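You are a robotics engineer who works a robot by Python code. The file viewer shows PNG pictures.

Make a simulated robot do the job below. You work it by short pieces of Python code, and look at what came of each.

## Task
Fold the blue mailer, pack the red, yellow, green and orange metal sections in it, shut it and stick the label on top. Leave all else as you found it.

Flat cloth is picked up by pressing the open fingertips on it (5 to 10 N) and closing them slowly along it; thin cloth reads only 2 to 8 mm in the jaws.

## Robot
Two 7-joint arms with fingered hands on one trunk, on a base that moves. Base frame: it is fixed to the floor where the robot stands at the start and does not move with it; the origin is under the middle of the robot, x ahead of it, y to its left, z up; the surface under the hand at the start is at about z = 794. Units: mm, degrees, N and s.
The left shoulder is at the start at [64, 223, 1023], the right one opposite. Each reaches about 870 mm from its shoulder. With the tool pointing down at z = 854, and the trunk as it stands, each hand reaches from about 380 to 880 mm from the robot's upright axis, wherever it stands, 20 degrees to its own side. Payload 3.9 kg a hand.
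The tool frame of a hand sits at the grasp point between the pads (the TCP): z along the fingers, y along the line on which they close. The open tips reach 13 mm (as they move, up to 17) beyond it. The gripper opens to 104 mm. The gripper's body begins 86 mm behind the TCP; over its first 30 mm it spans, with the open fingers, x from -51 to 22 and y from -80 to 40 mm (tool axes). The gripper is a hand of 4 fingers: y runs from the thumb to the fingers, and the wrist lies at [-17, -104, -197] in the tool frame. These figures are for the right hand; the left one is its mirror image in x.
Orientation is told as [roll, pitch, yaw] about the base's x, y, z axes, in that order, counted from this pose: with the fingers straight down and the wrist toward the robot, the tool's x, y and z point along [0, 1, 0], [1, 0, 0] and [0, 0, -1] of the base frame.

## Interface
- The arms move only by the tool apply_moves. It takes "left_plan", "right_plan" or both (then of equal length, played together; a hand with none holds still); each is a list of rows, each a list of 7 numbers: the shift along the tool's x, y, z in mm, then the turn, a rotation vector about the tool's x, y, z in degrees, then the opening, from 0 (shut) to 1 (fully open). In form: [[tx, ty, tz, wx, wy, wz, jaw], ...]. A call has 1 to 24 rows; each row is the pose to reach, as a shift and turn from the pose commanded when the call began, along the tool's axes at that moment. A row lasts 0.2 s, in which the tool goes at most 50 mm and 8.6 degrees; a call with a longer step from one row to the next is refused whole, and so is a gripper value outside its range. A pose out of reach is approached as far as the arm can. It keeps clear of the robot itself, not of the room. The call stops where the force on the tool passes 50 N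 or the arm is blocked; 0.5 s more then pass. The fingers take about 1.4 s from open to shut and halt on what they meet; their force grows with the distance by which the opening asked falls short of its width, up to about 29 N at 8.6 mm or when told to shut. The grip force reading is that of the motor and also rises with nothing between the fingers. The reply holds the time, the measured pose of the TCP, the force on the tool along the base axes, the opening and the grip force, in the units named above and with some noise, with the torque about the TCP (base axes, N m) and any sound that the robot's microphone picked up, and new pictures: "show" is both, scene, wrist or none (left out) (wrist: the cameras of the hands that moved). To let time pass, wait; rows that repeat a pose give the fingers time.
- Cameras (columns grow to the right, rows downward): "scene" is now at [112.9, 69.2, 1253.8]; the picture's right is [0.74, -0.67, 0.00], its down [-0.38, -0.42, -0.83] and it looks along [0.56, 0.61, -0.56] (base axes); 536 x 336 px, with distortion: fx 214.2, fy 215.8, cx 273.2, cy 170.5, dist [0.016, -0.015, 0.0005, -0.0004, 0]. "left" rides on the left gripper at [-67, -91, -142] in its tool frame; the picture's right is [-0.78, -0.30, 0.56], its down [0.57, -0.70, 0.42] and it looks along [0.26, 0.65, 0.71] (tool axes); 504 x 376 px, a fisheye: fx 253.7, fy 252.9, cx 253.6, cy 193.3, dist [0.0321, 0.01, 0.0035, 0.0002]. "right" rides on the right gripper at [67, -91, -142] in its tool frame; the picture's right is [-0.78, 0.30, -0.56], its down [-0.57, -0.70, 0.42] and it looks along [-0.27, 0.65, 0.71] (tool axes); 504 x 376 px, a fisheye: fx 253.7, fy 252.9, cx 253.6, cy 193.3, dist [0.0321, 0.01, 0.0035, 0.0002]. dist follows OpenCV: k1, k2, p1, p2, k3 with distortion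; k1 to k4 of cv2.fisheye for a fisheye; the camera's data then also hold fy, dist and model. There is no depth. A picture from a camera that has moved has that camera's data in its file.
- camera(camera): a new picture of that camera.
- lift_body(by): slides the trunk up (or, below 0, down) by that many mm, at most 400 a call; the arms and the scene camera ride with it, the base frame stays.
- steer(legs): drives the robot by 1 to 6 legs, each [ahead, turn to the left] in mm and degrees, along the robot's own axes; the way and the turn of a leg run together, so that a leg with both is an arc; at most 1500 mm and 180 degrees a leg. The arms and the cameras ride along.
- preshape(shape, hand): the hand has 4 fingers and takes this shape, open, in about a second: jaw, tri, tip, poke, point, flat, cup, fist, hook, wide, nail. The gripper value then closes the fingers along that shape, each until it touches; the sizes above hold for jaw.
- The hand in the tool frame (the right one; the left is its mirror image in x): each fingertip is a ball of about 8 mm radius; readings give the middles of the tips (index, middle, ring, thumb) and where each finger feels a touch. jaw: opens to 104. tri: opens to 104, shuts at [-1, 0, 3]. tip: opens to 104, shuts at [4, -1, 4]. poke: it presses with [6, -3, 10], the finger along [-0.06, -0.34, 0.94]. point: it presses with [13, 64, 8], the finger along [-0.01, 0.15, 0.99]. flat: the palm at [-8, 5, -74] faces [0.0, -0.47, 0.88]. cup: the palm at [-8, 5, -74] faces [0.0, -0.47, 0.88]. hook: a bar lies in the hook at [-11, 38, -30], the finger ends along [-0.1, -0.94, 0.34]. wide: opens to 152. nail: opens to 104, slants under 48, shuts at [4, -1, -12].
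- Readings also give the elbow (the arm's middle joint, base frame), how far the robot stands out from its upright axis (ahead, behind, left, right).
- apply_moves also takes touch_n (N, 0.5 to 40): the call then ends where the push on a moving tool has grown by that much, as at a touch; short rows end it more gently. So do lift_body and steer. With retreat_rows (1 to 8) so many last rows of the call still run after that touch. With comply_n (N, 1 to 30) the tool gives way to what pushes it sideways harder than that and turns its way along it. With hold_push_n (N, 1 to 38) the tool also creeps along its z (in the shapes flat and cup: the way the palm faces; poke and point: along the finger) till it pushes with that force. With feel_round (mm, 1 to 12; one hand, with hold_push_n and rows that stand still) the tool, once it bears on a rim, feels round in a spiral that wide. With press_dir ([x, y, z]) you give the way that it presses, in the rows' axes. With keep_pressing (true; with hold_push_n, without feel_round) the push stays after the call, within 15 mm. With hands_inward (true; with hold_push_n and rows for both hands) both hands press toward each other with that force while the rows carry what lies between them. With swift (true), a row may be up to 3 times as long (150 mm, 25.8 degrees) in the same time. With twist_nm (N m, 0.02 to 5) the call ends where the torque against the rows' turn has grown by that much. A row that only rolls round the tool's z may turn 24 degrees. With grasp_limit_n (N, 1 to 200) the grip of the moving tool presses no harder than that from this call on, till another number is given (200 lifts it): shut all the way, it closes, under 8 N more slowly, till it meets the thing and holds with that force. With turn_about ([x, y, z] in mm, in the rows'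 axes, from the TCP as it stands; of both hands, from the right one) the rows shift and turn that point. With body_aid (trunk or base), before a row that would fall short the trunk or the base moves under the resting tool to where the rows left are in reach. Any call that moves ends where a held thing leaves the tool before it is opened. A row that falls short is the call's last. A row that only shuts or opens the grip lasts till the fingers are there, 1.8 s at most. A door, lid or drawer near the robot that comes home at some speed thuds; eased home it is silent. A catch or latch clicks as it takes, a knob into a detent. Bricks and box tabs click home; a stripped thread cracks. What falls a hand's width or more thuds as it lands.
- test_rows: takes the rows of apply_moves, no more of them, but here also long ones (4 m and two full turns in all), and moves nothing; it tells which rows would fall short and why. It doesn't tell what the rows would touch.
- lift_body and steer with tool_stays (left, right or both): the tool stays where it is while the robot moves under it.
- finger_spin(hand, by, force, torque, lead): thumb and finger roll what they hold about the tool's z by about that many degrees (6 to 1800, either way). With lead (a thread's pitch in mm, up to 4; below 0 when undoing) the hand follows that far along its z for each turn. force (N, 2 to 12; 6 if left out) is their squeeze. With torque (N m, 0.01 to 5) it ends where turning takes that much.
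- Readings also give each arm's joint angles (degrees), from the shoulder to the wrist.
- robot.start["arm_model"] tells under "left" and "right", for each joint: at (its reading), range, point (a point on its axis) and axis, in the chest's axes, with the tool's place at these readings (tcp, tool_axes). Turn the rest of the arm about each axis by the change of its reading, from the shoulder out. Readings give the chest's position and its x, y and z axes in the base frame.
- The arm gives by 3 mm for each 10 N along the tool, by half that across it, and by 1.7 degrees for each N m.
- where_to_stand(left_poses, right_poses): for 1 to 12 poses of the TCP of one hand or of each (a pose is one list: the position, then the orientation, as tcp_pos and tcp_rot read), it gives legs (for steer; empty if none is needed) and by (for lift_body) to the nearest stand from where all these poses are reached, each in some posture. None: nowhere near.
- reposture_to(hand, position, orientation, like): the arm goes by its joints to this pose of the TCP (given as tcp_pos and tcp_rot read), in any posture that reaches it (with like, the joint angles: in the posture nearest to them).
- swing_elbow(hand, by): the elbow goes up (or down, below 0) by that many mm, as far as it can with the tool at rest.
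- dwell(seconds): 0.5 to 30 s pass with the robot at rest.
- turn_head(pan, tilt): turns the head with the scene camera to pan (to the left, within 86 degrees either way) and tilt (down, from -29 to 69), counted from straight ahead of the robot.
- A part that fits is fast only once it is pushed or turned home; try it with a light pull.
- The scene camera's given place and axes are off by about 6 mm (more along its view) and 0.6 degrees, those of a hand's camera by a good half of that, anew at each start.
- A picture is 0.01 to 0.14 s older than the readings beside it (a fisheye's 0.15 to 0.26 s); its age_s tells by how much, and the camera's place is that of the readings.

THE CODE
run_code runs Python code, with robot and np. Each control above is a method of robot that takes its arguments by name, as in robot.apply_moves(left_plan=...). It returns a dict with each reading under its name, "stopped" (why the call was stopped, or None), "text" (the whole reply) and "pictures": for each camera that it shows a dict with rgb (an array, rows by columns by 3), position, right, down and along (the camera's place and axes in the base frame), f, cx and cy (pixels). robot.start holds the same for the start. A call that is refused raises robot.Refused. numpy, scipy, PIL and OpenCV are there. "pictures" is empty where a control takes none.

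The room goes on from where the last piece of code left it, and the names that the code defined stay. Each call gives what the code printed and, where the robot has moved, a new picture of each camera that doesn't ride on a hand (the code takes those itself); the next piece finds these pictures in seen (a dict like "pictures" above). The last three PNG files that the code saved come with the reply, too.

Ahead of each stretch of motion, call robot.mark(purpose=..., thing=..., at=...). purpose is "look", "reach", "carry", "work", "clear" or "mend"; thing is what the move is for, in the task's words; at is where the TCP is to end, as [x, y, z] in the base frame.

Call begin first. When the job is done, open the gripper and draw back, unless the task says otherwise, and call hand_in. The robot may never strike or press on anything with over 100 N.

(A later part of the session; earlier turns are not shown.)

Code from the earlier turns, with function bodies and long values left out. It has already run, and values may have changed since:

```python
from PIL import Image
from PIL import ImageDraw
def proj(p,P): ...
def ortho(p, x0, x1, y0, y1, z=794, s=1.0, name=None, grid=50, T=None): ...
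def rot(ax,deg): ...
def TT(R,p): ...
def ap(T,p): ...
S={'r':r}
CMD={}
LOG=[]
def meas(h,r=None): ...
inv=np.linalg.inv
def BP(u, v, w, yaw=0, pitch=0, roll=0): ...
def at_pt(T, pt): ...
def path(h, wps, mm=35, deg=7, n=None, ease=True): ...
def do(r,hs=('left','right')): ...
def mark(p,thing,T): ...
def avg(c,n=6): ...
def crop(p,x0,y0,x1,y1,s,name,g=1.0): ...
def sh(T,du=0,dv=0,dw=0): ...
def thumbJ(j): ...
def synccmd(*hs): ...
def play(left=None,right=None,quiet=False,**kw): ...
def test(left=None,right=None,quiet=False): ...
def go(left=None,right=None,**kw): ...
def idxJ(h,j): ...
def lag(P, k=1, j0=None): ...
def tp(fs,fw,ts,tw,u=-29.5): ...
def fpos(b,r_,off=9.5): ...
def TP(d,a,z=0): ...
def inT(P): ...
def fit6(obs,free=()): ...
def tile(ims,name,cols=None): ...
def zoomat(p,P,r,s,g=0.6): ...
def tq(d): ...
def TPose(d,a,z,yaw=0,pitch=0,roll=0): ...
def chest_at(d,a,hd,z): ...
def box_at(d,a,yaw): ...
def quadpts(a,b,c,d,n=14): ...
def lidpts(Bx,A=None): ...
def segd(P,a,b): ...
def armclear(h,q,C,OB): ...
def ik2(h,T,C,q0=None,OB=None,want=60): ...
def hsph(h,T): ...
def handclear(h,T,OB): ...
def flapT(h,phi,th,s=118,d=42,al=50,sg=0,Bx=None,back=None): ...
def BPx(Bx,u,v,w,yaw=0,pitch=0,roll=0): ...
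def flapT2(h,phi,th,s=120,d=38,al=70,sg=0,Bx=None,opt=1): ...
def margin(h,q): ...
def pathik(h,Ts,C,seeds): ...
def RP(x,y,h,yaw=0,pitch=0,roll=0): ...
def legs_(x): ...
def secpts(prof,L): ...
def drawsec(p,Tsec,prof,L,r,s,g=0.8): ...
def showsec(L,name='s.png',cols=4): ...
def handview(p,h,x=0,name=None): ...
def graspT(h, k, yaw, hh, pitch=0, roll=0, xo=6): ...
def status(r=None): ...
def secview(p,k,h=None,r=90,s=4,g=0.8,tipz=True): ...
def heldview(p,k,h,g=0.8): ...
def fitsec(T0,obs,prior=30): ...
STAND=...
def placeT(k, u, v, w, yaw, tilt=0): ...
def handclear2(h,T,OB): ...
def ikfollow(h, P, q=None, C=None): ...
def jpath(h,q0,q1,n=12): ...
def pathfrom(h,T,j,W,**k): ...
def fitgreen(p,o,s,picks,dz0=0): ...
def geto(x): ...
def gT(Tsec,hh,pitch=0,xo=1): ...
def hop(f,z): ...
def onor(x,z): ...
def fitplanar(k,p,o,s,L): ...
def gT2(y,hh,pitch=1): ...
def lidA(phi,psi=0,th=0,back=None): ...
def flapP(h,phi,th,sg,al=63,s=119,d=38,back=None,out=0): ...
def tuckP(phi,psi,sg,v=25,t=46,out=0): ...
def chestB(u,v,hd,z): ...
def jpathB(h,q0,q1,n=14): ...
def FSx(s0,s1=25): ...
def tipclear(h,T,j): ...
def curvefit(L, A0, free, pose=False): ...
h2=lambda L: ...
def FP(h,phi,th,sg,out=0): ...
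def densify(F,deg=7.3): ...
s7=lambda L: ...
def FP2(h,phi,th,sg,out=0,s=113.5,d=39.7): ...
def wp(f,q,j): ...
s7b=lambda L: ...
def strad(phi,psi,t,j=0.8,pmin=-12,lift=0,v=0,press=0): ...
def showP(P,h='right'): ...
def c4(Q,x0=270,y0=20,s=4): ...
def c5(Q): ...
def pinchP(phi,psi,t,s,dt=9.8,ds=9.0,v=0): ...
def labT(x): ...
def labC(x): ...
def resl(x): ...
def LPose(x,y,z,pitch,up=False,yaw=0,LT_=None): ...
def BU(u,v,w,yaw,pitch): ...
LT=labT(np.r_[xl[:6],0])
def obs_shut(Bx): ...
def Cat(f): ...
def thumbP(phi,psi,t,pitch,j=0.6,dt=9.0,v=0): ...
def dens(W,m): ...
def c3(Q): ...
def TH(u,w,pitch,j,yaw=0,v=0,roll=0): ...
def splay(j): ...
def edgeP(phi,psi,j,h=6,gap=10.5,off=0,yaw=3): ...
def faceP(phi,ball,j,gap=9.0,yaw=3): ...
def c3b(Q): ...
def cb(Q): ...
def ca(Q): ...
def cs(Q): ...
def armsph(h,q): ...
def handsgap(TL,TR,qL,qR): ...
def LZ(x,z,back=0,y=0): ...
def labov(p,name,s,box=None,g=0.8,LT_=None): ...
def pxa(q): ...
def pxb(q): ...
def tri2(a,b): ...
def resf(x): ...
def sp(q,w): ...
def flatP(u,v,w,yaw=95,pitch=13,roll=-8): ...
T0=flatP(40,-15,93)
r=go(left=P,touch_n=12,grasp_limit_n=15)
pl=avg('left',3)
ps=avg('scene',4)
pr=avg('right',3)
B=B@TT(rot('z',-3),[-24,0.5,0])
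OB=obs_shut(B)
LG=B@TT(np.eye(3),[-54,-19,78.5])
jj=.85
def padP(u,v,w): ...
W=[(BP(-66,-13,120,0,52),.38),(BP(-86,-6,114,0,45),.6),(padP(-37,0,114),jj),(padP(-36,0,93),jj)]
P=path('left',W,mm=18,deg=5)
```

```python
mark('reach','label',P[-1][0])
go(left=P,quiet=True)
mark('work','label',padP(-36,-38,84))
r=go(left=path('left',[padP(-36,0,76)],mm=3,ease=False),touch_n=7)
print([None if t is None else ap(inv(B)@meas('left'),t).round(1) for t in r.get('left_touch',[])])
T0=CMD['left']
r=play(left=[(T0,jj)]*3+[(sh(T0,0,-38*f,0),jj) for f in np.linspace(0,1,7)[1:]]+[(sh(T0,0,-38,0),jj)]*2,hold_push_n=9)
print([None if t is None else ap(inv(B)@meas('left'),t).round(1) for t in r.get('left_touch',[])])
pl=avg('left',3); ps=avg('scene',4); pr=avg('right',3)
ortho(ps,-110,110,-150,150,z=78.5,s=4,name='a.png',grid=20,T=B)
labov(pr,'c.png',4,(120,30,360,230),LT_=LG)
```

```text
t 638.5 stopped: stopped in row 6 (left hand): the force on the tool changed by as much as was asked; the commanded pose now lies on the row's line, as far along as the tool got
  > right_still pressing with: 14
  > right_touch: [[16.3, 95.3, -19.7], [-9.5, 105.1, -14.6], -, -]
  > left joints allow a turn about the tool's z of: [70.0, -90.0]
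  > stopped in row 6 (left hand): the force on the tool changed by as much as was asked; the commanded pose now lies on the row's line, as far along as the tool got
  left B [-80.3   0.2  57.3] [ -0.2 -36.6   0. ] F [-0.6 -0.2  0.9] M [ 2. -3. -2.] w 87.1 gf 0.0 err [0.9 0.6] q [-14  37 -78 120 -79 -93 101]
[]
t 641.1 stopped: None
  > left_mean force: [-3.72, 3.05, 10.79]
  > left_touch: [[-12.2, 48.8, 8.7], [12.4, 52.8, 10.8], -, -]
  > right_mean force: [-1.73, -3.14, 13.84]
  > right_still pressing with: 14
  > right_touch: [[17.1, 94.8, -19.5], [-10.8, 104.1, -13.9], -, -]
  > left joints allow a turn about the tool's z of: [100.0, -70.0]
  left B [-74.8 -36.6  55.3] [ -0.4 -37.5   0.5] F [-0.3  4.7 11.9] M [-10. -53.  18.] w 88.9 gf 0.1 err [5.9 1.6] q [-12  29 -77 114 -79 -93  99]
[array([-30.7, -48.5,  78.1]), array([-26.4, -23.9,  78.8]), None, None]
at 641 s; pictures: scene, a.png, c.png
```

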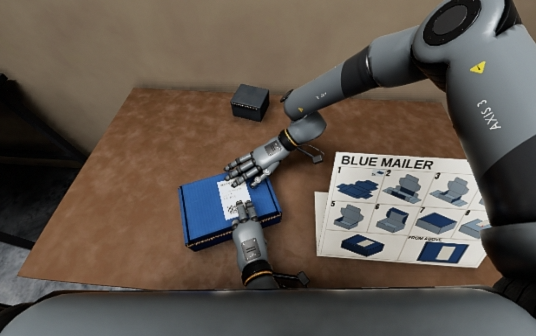

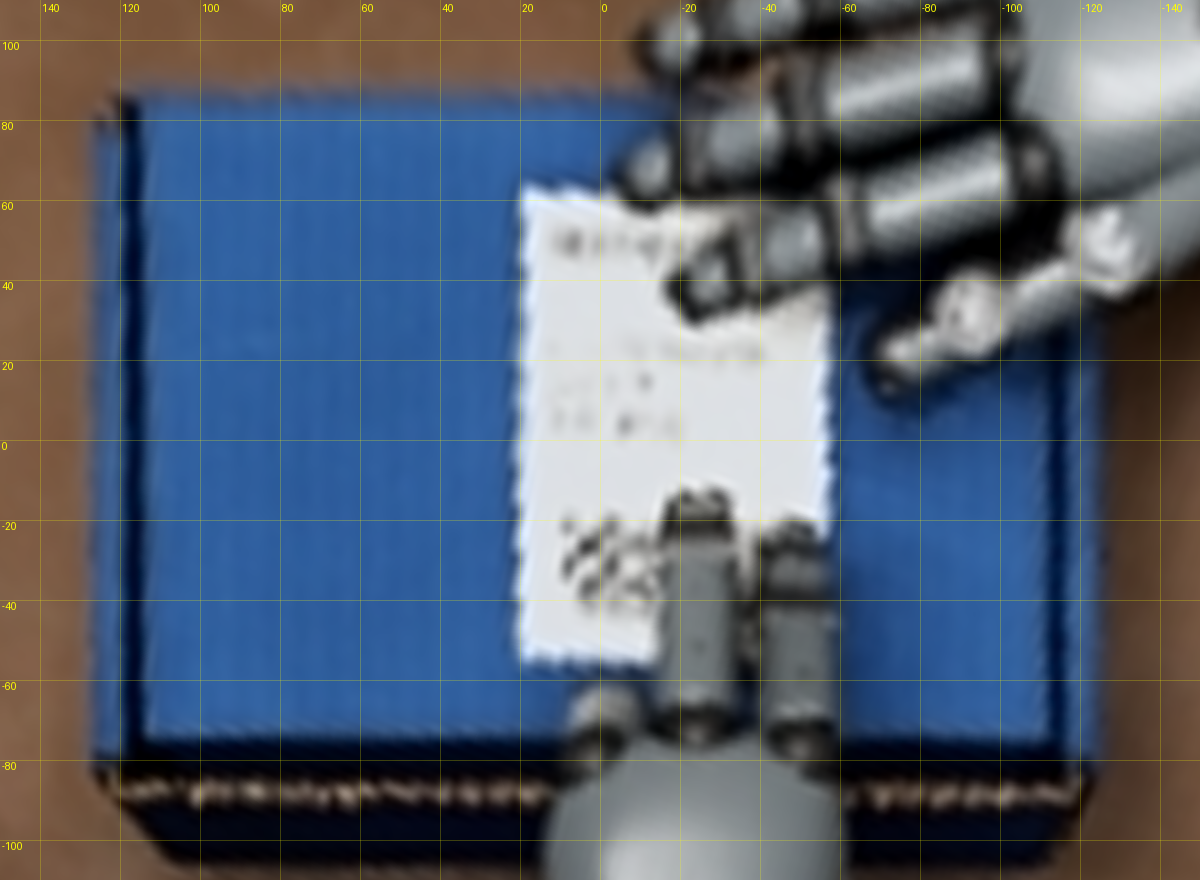

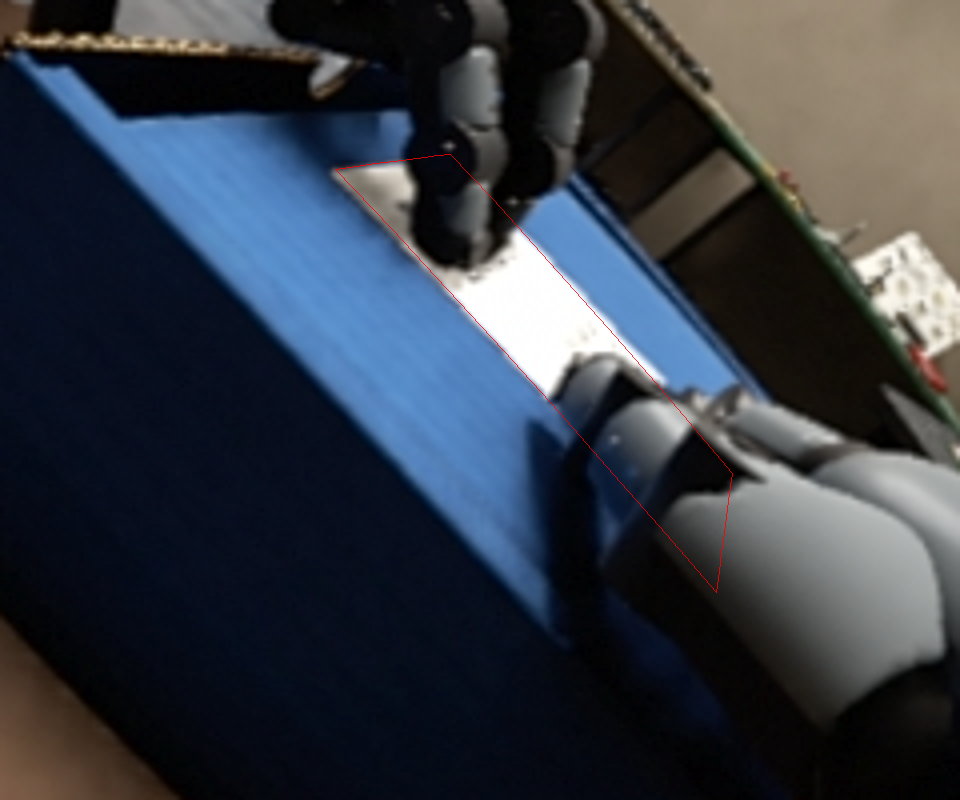

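```python
synccmd('right'); TR=CMD['right']; qR=np.array(S['r']['right_joint angles'])
for d in ((0,0),(-24,20),(-24,0),(-24,-20),(0,-20)):
    T=sh(TR,d[0],d[1],0); q,e,c=ikfollow('right',[(T,1)],qR)[0]
    print(d,ap(inv(B)@T,np.array(S['r']['right_fingertips'])).round().tolist(),'arm',round(c),handclear2('right',T,np.array(STAND)),q.round())
print(status())
```

```text
(0, 0) [[39.0, -26.0, 73.0], [66.0, -11.0, 74.0], [94.0, -18.0, 80.0], [19.0, -72.0, 84.0]] arm 39 (55, np.int64(3), 'stand') [ 101.   25. -131.   78. -154.  -42. -133.]
(-24, 20) [[15.0, -6.0, 73.0], [42.0, 9.0, 74.0], [70.0, 2.0, 80.0], [-5.0, -52.0, 84.0]] arm 22 (36, np.int64(3), 'stand') [ 102.   26. -130.   84. -152.  -37. -135.]
(-24, 0) [[15.0, -26.0, 73.0], [42.0, -11.0, 74.0], [70.0, -18.0, 80.0], [-5.0, -72.0, 84.0]] arm 26 (33, np.int64(3), 'stand') [ 102.   28. -131.   84. -153.  -39. -136.]
(-24, -20) [[15.0, -46.0, 73.0], [42.0, -31.0, 74.0], [70.0, -38.0, 80.0], [-5.0, -92.0, 84.0]] arm 32 (36, np.int64(3), 'stand') [ 101.   29. -132.   84. -154.  -41. -137.]
(0, -20) [[39.0, -46.0, 73.0], [66.0, -31.0, 74.0], [94.0, -38.0, 80.0], [19.0, -92.0, 84.0]] arm 44 (57, np.int64(3), 'stand') [ 100.   27. -132.   78. -155.  -44. -134.]
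left tcp [158.2 599.7  55.3] elbow [-155.   344.4  155.2] arm clear 97 hand clear 13 chest 1215.7
right tcp [316.7 609.   37.8] elbow [254.3 883.1 480.2] arm clear 40 hand clear -2 chest 1215.7
None
at 641 s; pictures: scene
```

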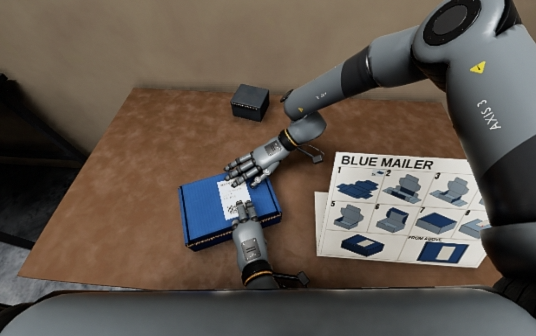

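```python
f0=ap(inv(B)@CMD['left'],[0,8+51*jj,3.8]); print(f0.round(1))
def padQ(u,v,w,j,p): return (at_pt(BP(u,v,w,0,p),[0,8+51*j,3.8-0.6*(j-.85)/.15]),j)
W=[padQ(-18,-36,f0[2]+1.5,.95,32),padQ(-5,-35,f0[2]+2,1,29),padQ(-5,2,f0[2]+2,1,29)]
P=path('left',W,mm=7)
print([ap(inv(B)@T,thumbJ(j)).round().tolist() for T,j in P[::3]])
mark('work','label',P[-1][0])
r=go(left=P)
print([None if t is None else ap(inv(B)@meas('left'),t).round(1) for t in r.get('left_touch',[])])
synccmd('right'); TR=CMD['right']
PR=path('right',[sh(TR,2,32,0),sh(TR,2,-20,0)],mm=9)
mark('work','label',PR[-1][0])
r=go(right=PR,hold_push_n=10)
print([None if t is None else ap(inv(B)@meas('right'),t).round(1) for t in r.get('right_touch',[])])
ps=avg('scene',4); ortho(ps,-110,110,-150,150,z=78.5,s=4,name='a.png',grid=20,T=B)
```

```text
[-30.3 -37.8  76.6]
[[-116.0, -37.0, 18.0], [-111.0, -28.0, 23.0], [-111.0, -8.0, 23.0]]
t 643.5 stopped: None
  > left_touch: [[-12.2, 52.8, 8.3], [11.6, 57.5, 10.3], -, -]
  > right_still pressing with: 14
  > right_touch: [[16.2, 95.4, -19.3], [-10.9, 103.9, -14.2], -, -]
  > left joints allow a turn about the tool's z of: [80.0, -80.0]
  left B [-58.2   1.7  59.4] [ -0.3 -30.3  -0.2] F [ 1.5 -5.5 10.6] M [  2. -52. -23.] w 100.7 gf 0.1 err [6.6 1.4] q [-15  38 -72 124 -71 -88  96]
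[array([ -8.5, -10.7,  78.9]), array([-3.3, 13. , 79.4]), None, None]
t 646.1 stopped: None
  > left_touch: [[-12.1, 53.1, 7.7], [10.7, 56.7, 9.9], -, -]
  > right_touch: [[17.5, 93.1, -18.8], [-11.1, 102.4, -12.1], -, -]
  > right joints allow a turn about the tool's z of: [360.0, -60.0]
  right B [  70.3 -124.5   42.2] [ -7.8 -14.2  98. ] F [-0.9  3.6  7.1] M [54. 15. -7.] w 96.0 gf 0.0 err [6.7 1.2] q [ 101   28 -131   79 -155  -44 -133]
[array([ 38.5, -41.8,  80.8]), array([ 66.1, -28.2,  80.4]), None, None]
at 646 s; pictures: scene, a.png
```

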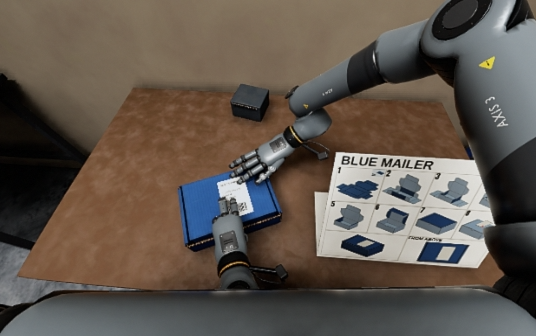

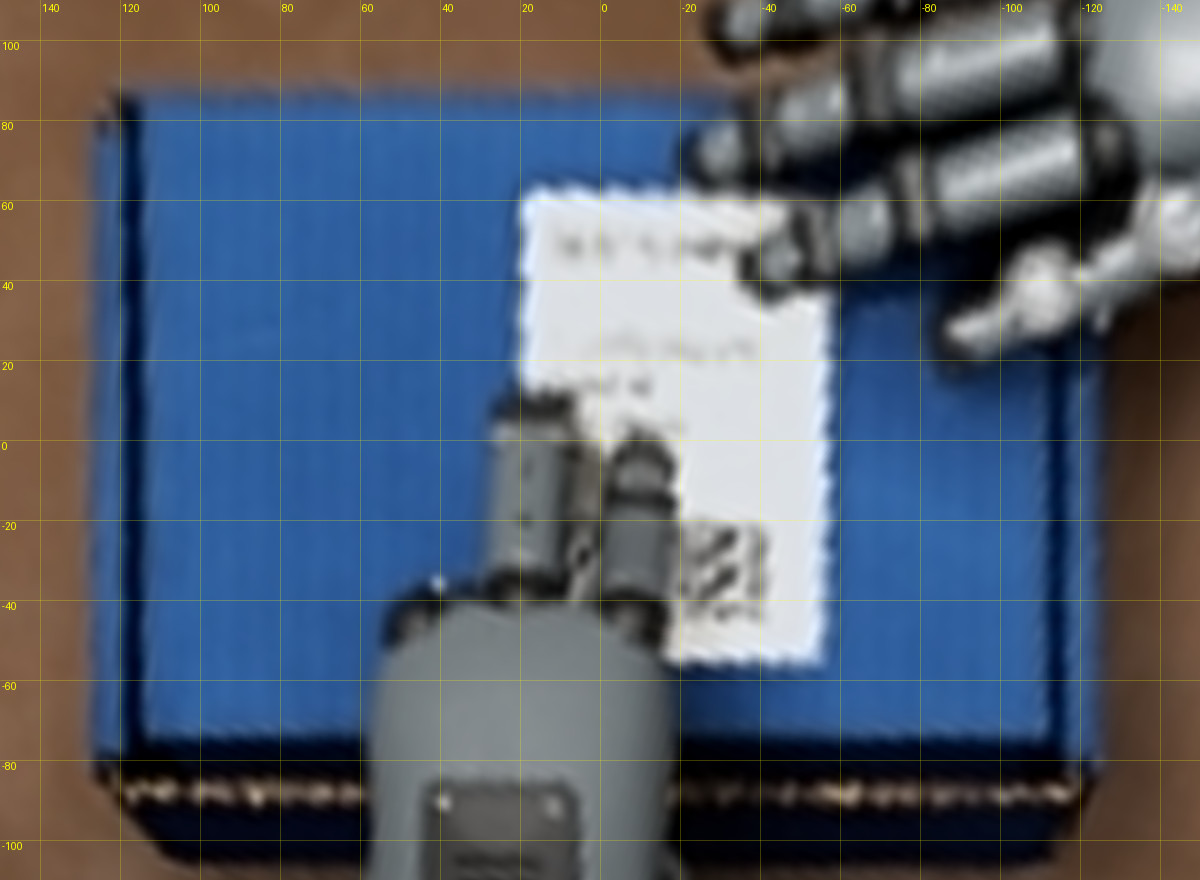

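```python
WL=[(sh(CMD['left'],-4,2,28),1.0),(BP(-60,55,150,-12,29),1.0),(BP(-5,235,215,-55,25),1.0)]
WR=[(sh(CMD['right'],2,0,26),1.0),(BP(95,-160,130,94,11,-4),1.0),(BP(125,-225,215,88,8),1.0)]
PL=path('left',WL[:1],n=2,ease=False); PR=path('right',WR[:1],n=2,ease=False)
PL+=pathfrom('left',WL[0][0],1.0,WL[1:],n=11); PR+=pathfrom('right',WR[0][0],1.0,WR[1:],n=11)
oL=ikfollow('left',PL); oR=ikfollow('right',PR)
print([(tipclear('left',T,j),handclear2('left',T,OB)[0],round(c)) for (T,j),(q,e,c) in zip(PL,oL)])
print([(handclear2('right',T,np.array(STAND))[0],round(c),round(margin('right',q))) for (T,j),(q,e,c) in zip(PR,oR)])
assert min(c for q,e,c in oR)>30 and min(c for q,e,c in oL)>30
mark('clear','blue mailer',PL[-1][0])
r=go(left=PL,right=PR)
pl=avg('left',4); ps=avg('scene',6); pr=avg('right',4)
ortho(ps,-110,110,-150,150,z=78.5,s=4,name='a.png',grid=20,T=B)
crop(pl,0,0,504,376,2,'b.png'); crop(pr,0,0,504,376,2,'c.png')
```

```text
[(5, 22, 90), (18, 28, 101), (19, 35, 109), (19, 53, 125), (33, 73, 135), (42, 84, 120), (48, 90, 110), (61, 101, 128), (83, 120, 169), (109, 143, 187), (136, 168, 203), (150, 185, 216), (159, 195, 226)]
[(66, 53, 10), (69, 58, 10), (67, 65, 11), (63, 77, 11), (59, 90, 11), (58, 103, 10), (61, 117, 9), (69, 124, 8), (79, 134, 8), (91, 144, 7), (104, 156, 6), (118, 169, 6), (126, 176, 5)]
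test 13 ["left hand would fall short: row 3, 4, 5, 6, 7, 8, 9, 10, 11, 12, 13 (row 3: the arm would meet the robot's body; short by 4.0 mm and 1.0 degrees; another posture of the arm reaches the last pose; with body_aid the robot looks for a place from which the rows are in reach)"]
Traceback (most recent call last):
  File "code311", line 10, in <module>
    r=go(left=PL,right=PR)
  File "code39", line 19, in go
    if not test(left,right,quiet=True): raise RuntimeError('not in reach')
                                        ^^^^^^^^^^^^^^^^^^^^^^^^^^^^^^^^^^
RuntimeError: not in reach
at 646 s; pictures: scene
```

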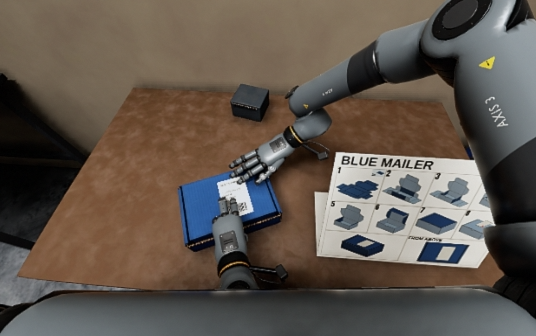

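```python
WL=[(sh(CMD['left'],0,0,22),1.0),(BP(-58,70,82,-14,29),1.0),(BP(-50,170,95,-34,28),1.0),(BP(0,265,170,-58,25),1.0)]
PL=path('left',WL[:1],n=2,ease=False)+pathfrom('left',WL[0][0],1.0,WL[1:],n=11)
oL=ikfollow('left',PL)
print([(tipclear('left',T,j),handclear2('left',T,OB)[0],round(c)) for (T,j),(q,e,c) in zip(PL,oL)])
assert min(tipclear('left',T,j) for T,j in PL[1:])>5 and min(c for q,e,c in oL)>30
mark('clear','blue mailer',PL[-1][0])
r=go(left=PL,right=PR)
pl=avg('left',4); ps=avg('scene',6); pr=avg('right',4)
ortho(ps,-110,110,-150,150,z=78.5,s=4,name='a.png',grid=20,T=B)
crop(pl,0,0,504,376,2,'b.png'); crop(pr,0,0,504,376,2,'c.png')
```

```text
[(2, 19, 87), (11, 23, 94), (13, 23, 94), (17, 24, 93), (19, 24, 92), (9, 23, 99), (25, 42, 115), (30, 61, 139), (48, 84, 165), (71, 108, 188), (95, 134, 206), (120, 159, 225), (133, 173, 237)]
test 13 ['left hand would fall short: row 10, 11, 12, 13 (row 10: joint 7 at its end (1 is at the shoulder); short by 9.0 mm and 2.0 degrees; another posture of the arm reaches the last pose; with body_aid the robot looks for a place from which the rows are in reach)']
Traceback (most recent call last):
  File "code312", line 7, in <module>
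    r=go(left=PL,right=PR)
  File "code39", line 19, in go
    if not test(left,right,quiet=True): raise RuntimeError('not in reach')
                                        ^^^^^^^^^^^^^^^^^^^^^^^^^^^^^^^^^^
RuntimeError: not in reach
at 646 s; pictures: scene
```

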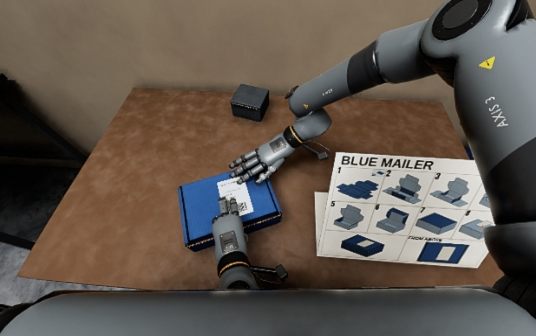

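```python
ok=None
for end in (BP(-5,250,175,-32,26),BP(0,245,175,-22,24),BP(10,240,170,-12,22)):
    WL=[(sh(CMD['left'],0,0,22),1.0),(BP(-60,70,82,-10,29),1.0),(BP(-55,175,98,-20,28),1.0),(end,1.0)]
    PL=path('left',WL[:1],n=2,ease=False)+pathfrom('left',WL[0][0],1.0,WL[1:],n=11)
    c1=min(tipclear('left',T,j) for T,j in PL[1:]); c2=min(handclear2('left',T,OB)[0] for T,j in PL[1:]); print(c1,c2)
    if c1>5 and c2>10 and test(left=PL,right=PR): ok=PL; break
assert ok
mark('clear','blue mailer',PL[-1][0])
r=go(left=PL,right=PR)
pl=avg('left',4); ps=avg('scene',6); pr=avg('right',4)
ortho(ps,-110,110,-150,150,z=78.5,s=4,name='a.png',grid=20,T=B)
crop(pl,0,0,504,376,2,'b.png'); crop(pr,0,0,504,376,2,'c.png')
```

```text
11 23
test 13 ['left hand would fall short: row 12, 13 (row 12: joint 4, 7 at its end (1 is at the shoulder); short by 25.0 mm and 2.0 degrees; another posture of the arm reaches the last pose; with body_aid the robot looks for a place from which the rows are in reach)']
11 23
test 13 ['left hand would fall short: row 10, 11, 12, 13 (row 10: joint 1, 4 at its end (1 is at the shoulder); short by 11.0 mm and 1.0 degrees; another posture of the arm reaches the last pose; with body_aid the robot looks for a place from which the rows are in reach)']
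11 23
test 13 ['left hand would fall short: row 10, 11, 12, 13 (row 10: joint 1, 4 at its end (1 is at the shoulder); short by 19.0 mm and 2.0 degrees; the last pose is in reach with the trunk moved by 50.0 mm; with body_aid the robot looks for a place from which the rows are in reach)']
Traceback (most recent call last):
  File "code313", line 7, in <module>
    assert ok
           ^^
AssertionError
at 646 s; pictures: scene
```

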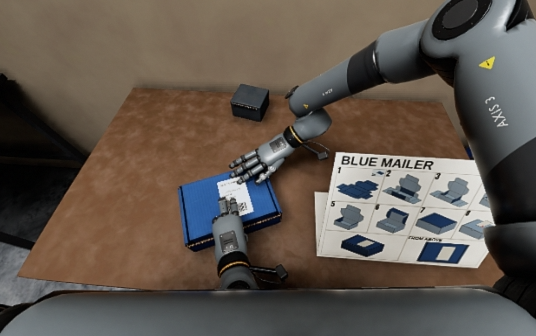

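```python
ok=None
for mid,end in ((BP(-30,175,108,-20,27),BP(70,245,165,-30,22)),(BP(-25,160,118,-18,26),BP(100,235,170,-28,20)),(BP(-20,130,130,-14,26),BP(120,220,180,-25,20))):
    WL=[(sh(CMD['left'],0,0,22),1.0),(BP(-60,70,86,-10,29),1.0),(BP(-56,130,100,-16,28),1.0),(mid,1.0),(end,1.0)]
    PL=path('left',WL[:1],n=2,ease=False)+pathfrom('left',WL[0][0],1.0,WL[1:],n=11)
    c1=min(tipclear('left',T,j) for T,j in PL[1:]); c2=min(handclear2('left',T,OB)[0] for T,j in PL[1:]); c3=min(c for q,e,c in ikfollow('left',PL)); print(c1,c2,round(c3))
    if c1>5 and c2>10 and c3>25 and test(left=PL,right=PR): ok=PL; break
assert ok
mark('clear','blue mailer',PL[-1][0])
r=go(left=PL,right=PR)
pl=avg('left',4); ps=avg('scene',6); pr=avg('right',4)
ortho(ps,-110,110,-150,150,z=78.5,s=4,name='a.png',grid=20,T=B)
crop(pl,0,0,504,376,2,'b.png'); crop(pr,0,0,504,376,2,'c.png')
```

```text
11 23 87
test 13 ['left hand would fall short: row 12, 13 (row 12: joint 7 at its end (1 is at the shoulder); short by 29.0 mm and 2.0 degrees; another posture of the arm reaches the last pose; with body_aid the robot looks for a place from which the rows are in reach)']
11 23 87
test 13 ['left hand would fall short: row 8, 9, 10, 11, 12, 13 (row 8: joint 1, 4 at its end (1 is at the shoulder); short by 28.0 mm and 2.0 degrees; another posture of the arm reaches the last pose; with body_aid the robot looks for a place from which the rows are in reach)']
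11 23 87
test 13 ['left hand would fall short: row 7, 8, 9, 10, 11, 12, 13 (row 7: joint 1, 4 at its end (1 is at the shoulder); short by 14.0 mm and 1.0 degrees; another posture of the arm reaches the last pose; with body_aid the robot looks for a place from which the rows are in reach)']
Traceback (most recent call last):
  File "code314", line 7, in <module>
    assert ok
           ^^
AssertionError
at 646 s; pictures: scene
```

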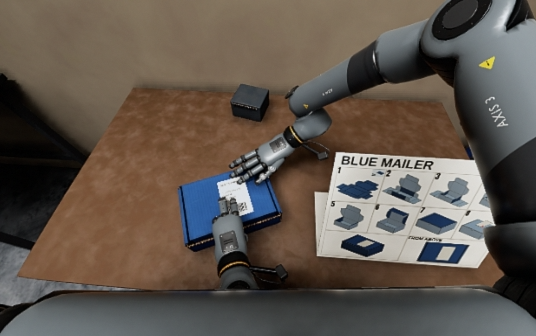

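```python
PL=path('left',[(sh(CMD['left'],0,0,22),1.0)],n=2,ease=False)+pathfrom('left',sh(CMD['left'],0,0,22),1.0,[(BP(-60,70,84,-12,29),1.0),(BP(-52,150,95,-26,28),1.0)],n=5)
PR=path('right',WR[:1],n=2,ease=False)+pathfrom('right',WR[0][0],1.0,[WR[1]],n=5)
print(min(tipclear('left',T,j) for T,j in PL[1:]),min(handclear2('left',T,OB)[0] for T,j in PL[1:]))
assert min(tipclear('left',T,j) for T,j in PL[1:])>5
mark('clear','blue mailer',sh(PL[-1][0],0,0,150))
go(left=PL,right=PR)
r=do(robot.lift_body(by=150)); synccmd('left','right')
pl=avg('left',4); ps=avg('scene',6); pr=avg('right',4)
ortho(ps,-110,110,-150,150,z=78.5,s=4,name='a.png',grid=20,T=B)
crop(pl,0,0,504,376,2,'b.png'); crop(pr,0,0,504,376,2,'c.png')
```

```text
11 23
t 648.6 stopped: None
  > left joints allow a turn about the tool's z of: [110.0, -60.0]
  > right joints allow a turn about the tool's z of: [360.0, -60.0]
  left B [-51.3 149.9  93.6] [ -0.2 -27.7 -25.9] F [-0.2  0.2  0. ] M [ 2.  1. -1.] w 104.0 gf 0.1 err [1.6 0.4] q [-25 106 -62 142 -77 -64 140]
  right B [  95.6 -160.9  130. ] [ -4.1 -11.   93.9] F [-0.3 -0.2 -0.2] M [-3. -0.  0.] w 0.2 gf 0.0 err [1.1 0.1] q [ 114   32 -135   82 -156  -50 -121]
t 651.0 stopped: None
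  left B [-51.3 149.  244. ] [ -0.2 -27.7 -25.9] F [-0.1  0.4  0. ] M [-1. -1.  1.] w 104.0 gf 0.0 err [149.    0.4] q [-21 106 -66 142 -78 -64 140]
  right B [  97.1 -159.1  279.9] [ -4.1 -11.   93.9] F [ 0.8  0.5 -0.8] M [-0.  1.  2.] w 0.2 gf 0.0 err [149.9   0.1] q [ 114   32 -135   82 -156  -50 -121]
at 651 s; pictures: scene, a.png, b.png, c.png
```

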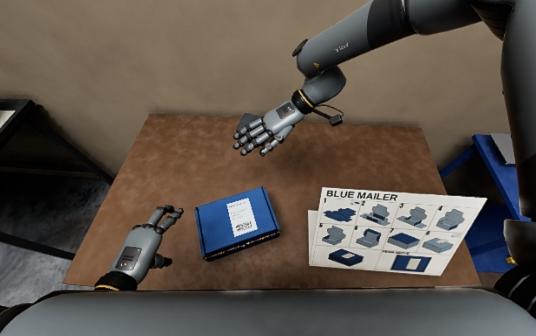

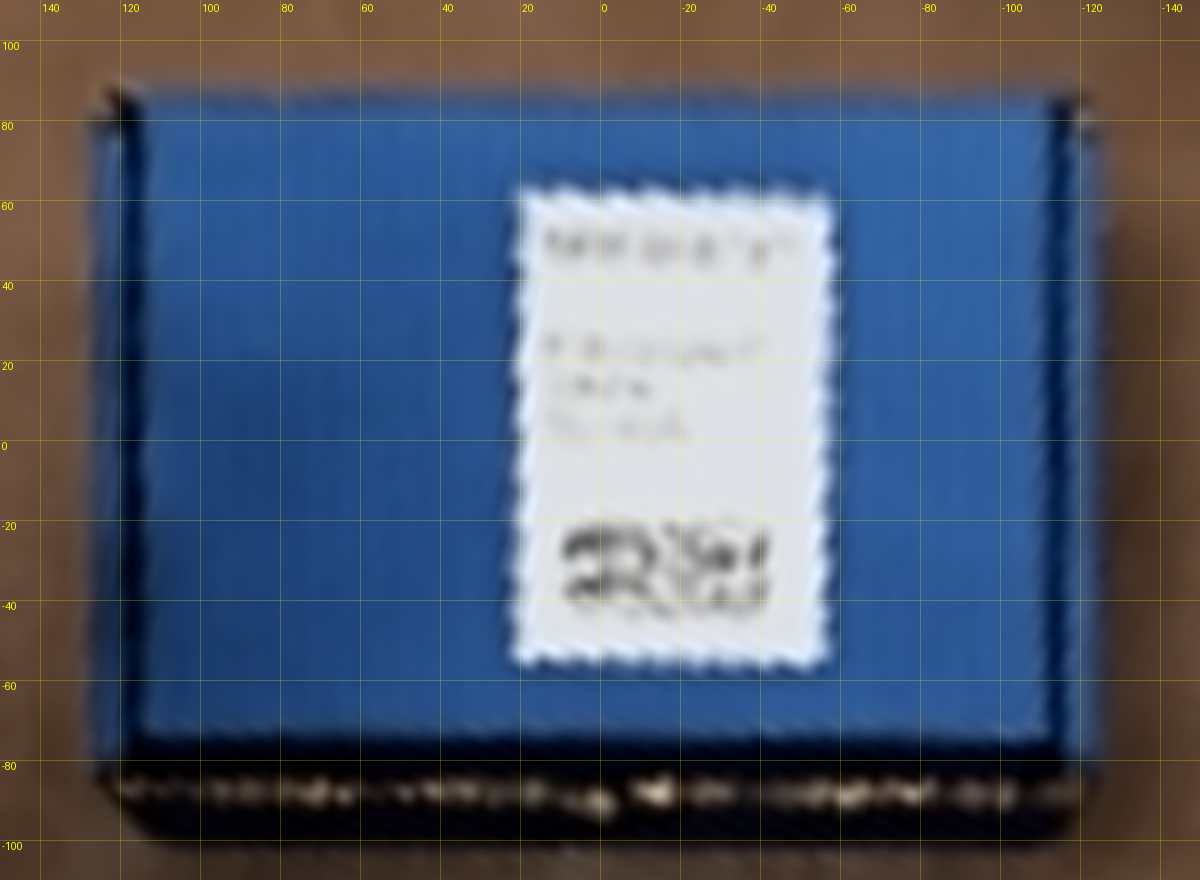

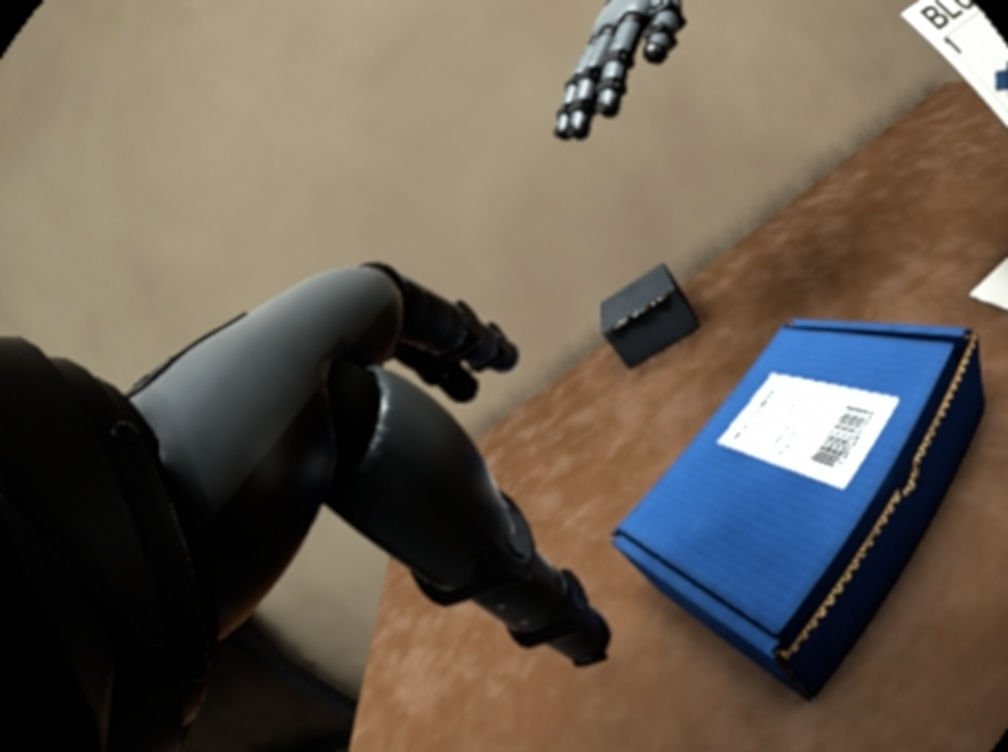

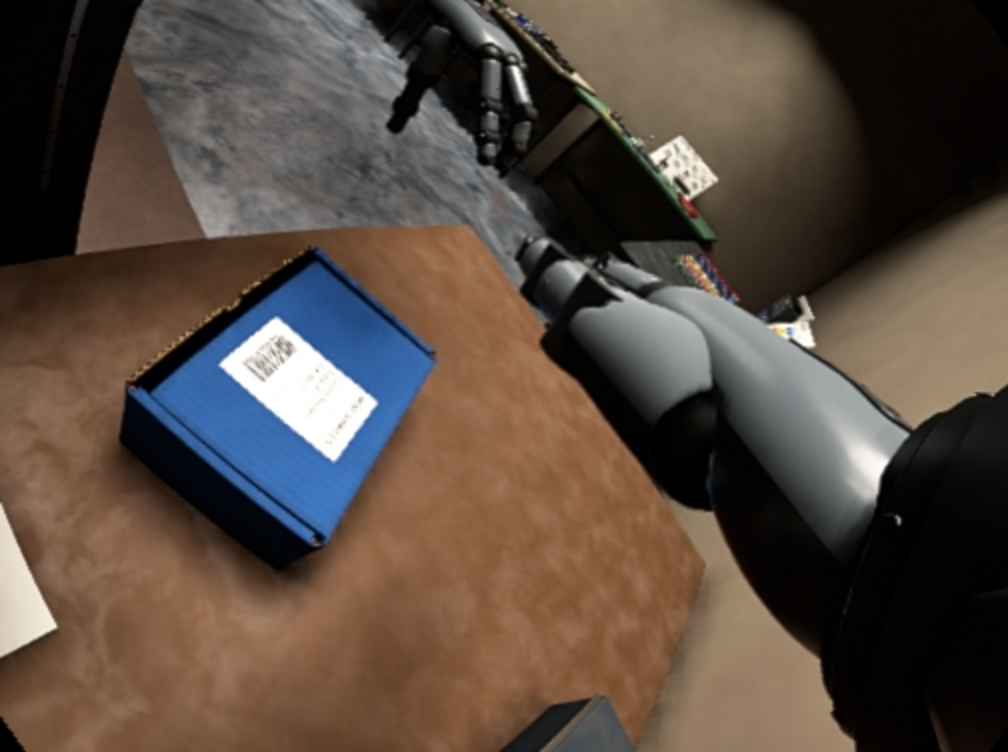

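```python
pl=avg('left',4); ps=avg('scene',4)
def dots(p,P,name,s,box):
    x0,y0,x1,y1=box; im=Image.fromarray((255*(p['rgb'][y0:y1,x0:x1]/255.)**.8).astype(np.uint8)).resize(((x1-x0)*s,(y1-y0)*s),Image.BICUBIC); d=ImageDraw.Draw(im)
    for a,b in (proj(p,P)-[x0-.5,y0-.5])*s: d.ellipse([a-2,b-2,a+2,b+2],fill=(255,0,0))
    im.save(name)
dots(pl,ap(LT,np.array([[x,y,-1] for x in (30,135) for y in (-58,58)]+[[30,y,-75] for y in (-58,58)])),'a.png',8,(280,115,370,200))
dots(ps,np.array(STAND),'b.png',4,(280,170,510,300))
crop(pl,295,145,504,365,5,'c.png')
print([l for t in LOG[-60:] for l in t.split('\n') if 'sound' in l.lower() or 'thud' in l.lower() or 'click' in l.lower()])
```

```text
[]
at 651 s; pictures: a.png, b.png, c.png
```

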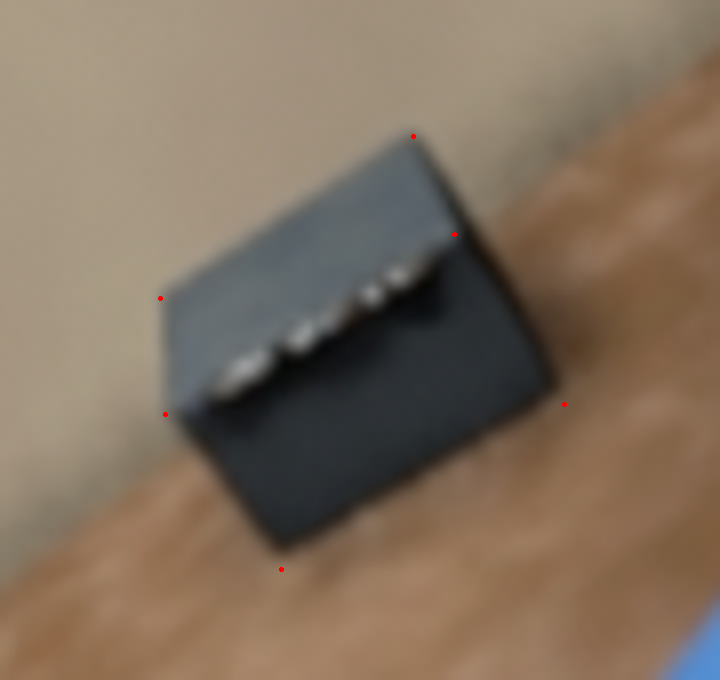

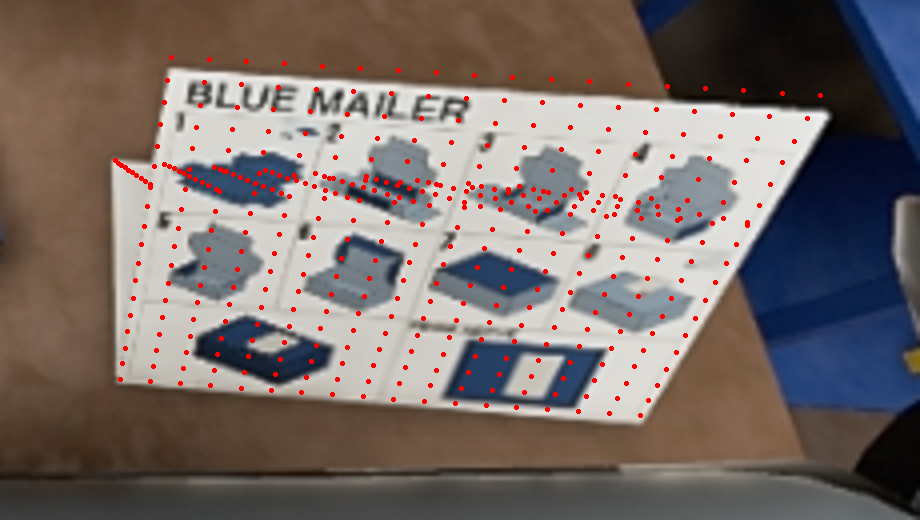

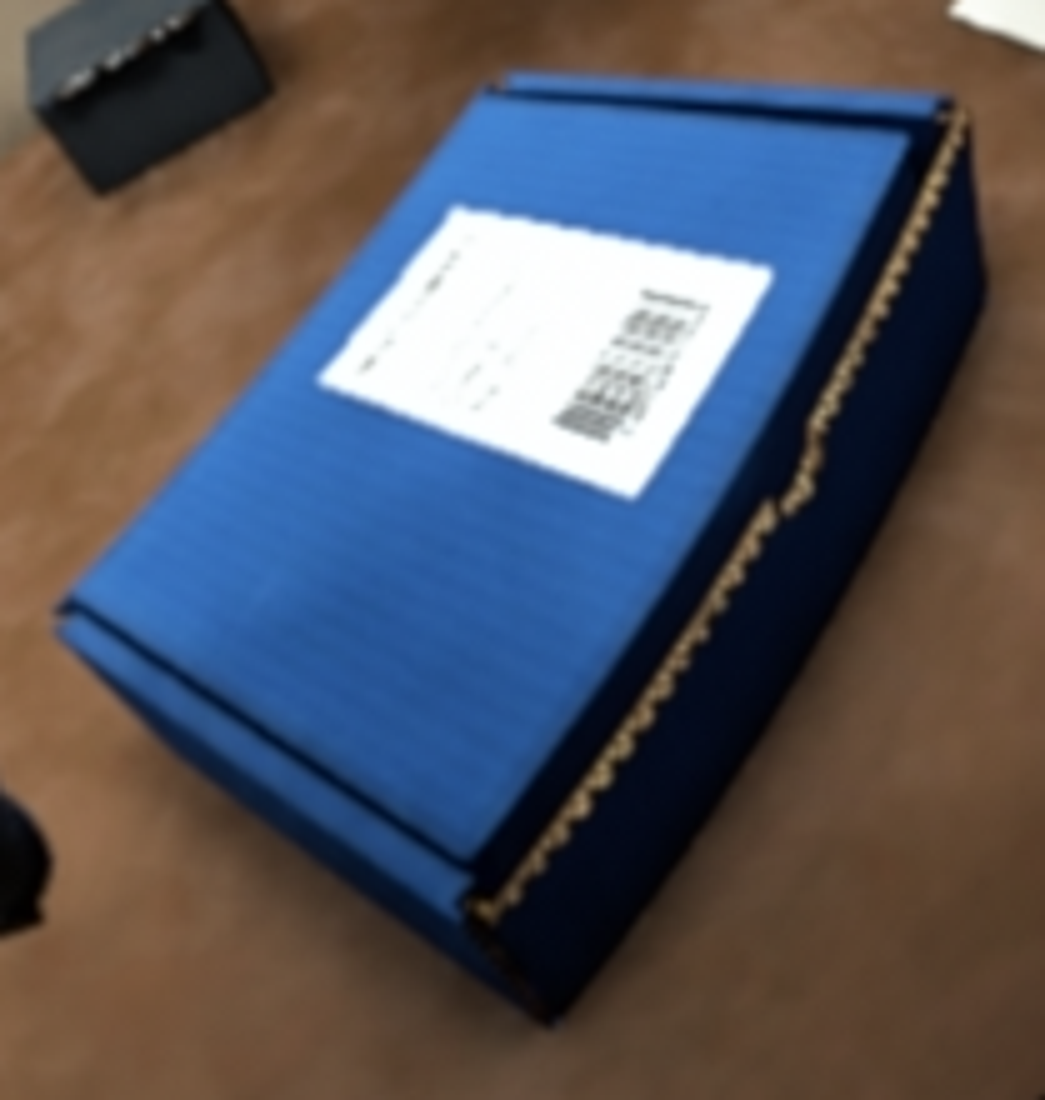

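Request:
hand_in()

```text
Handed in.
```

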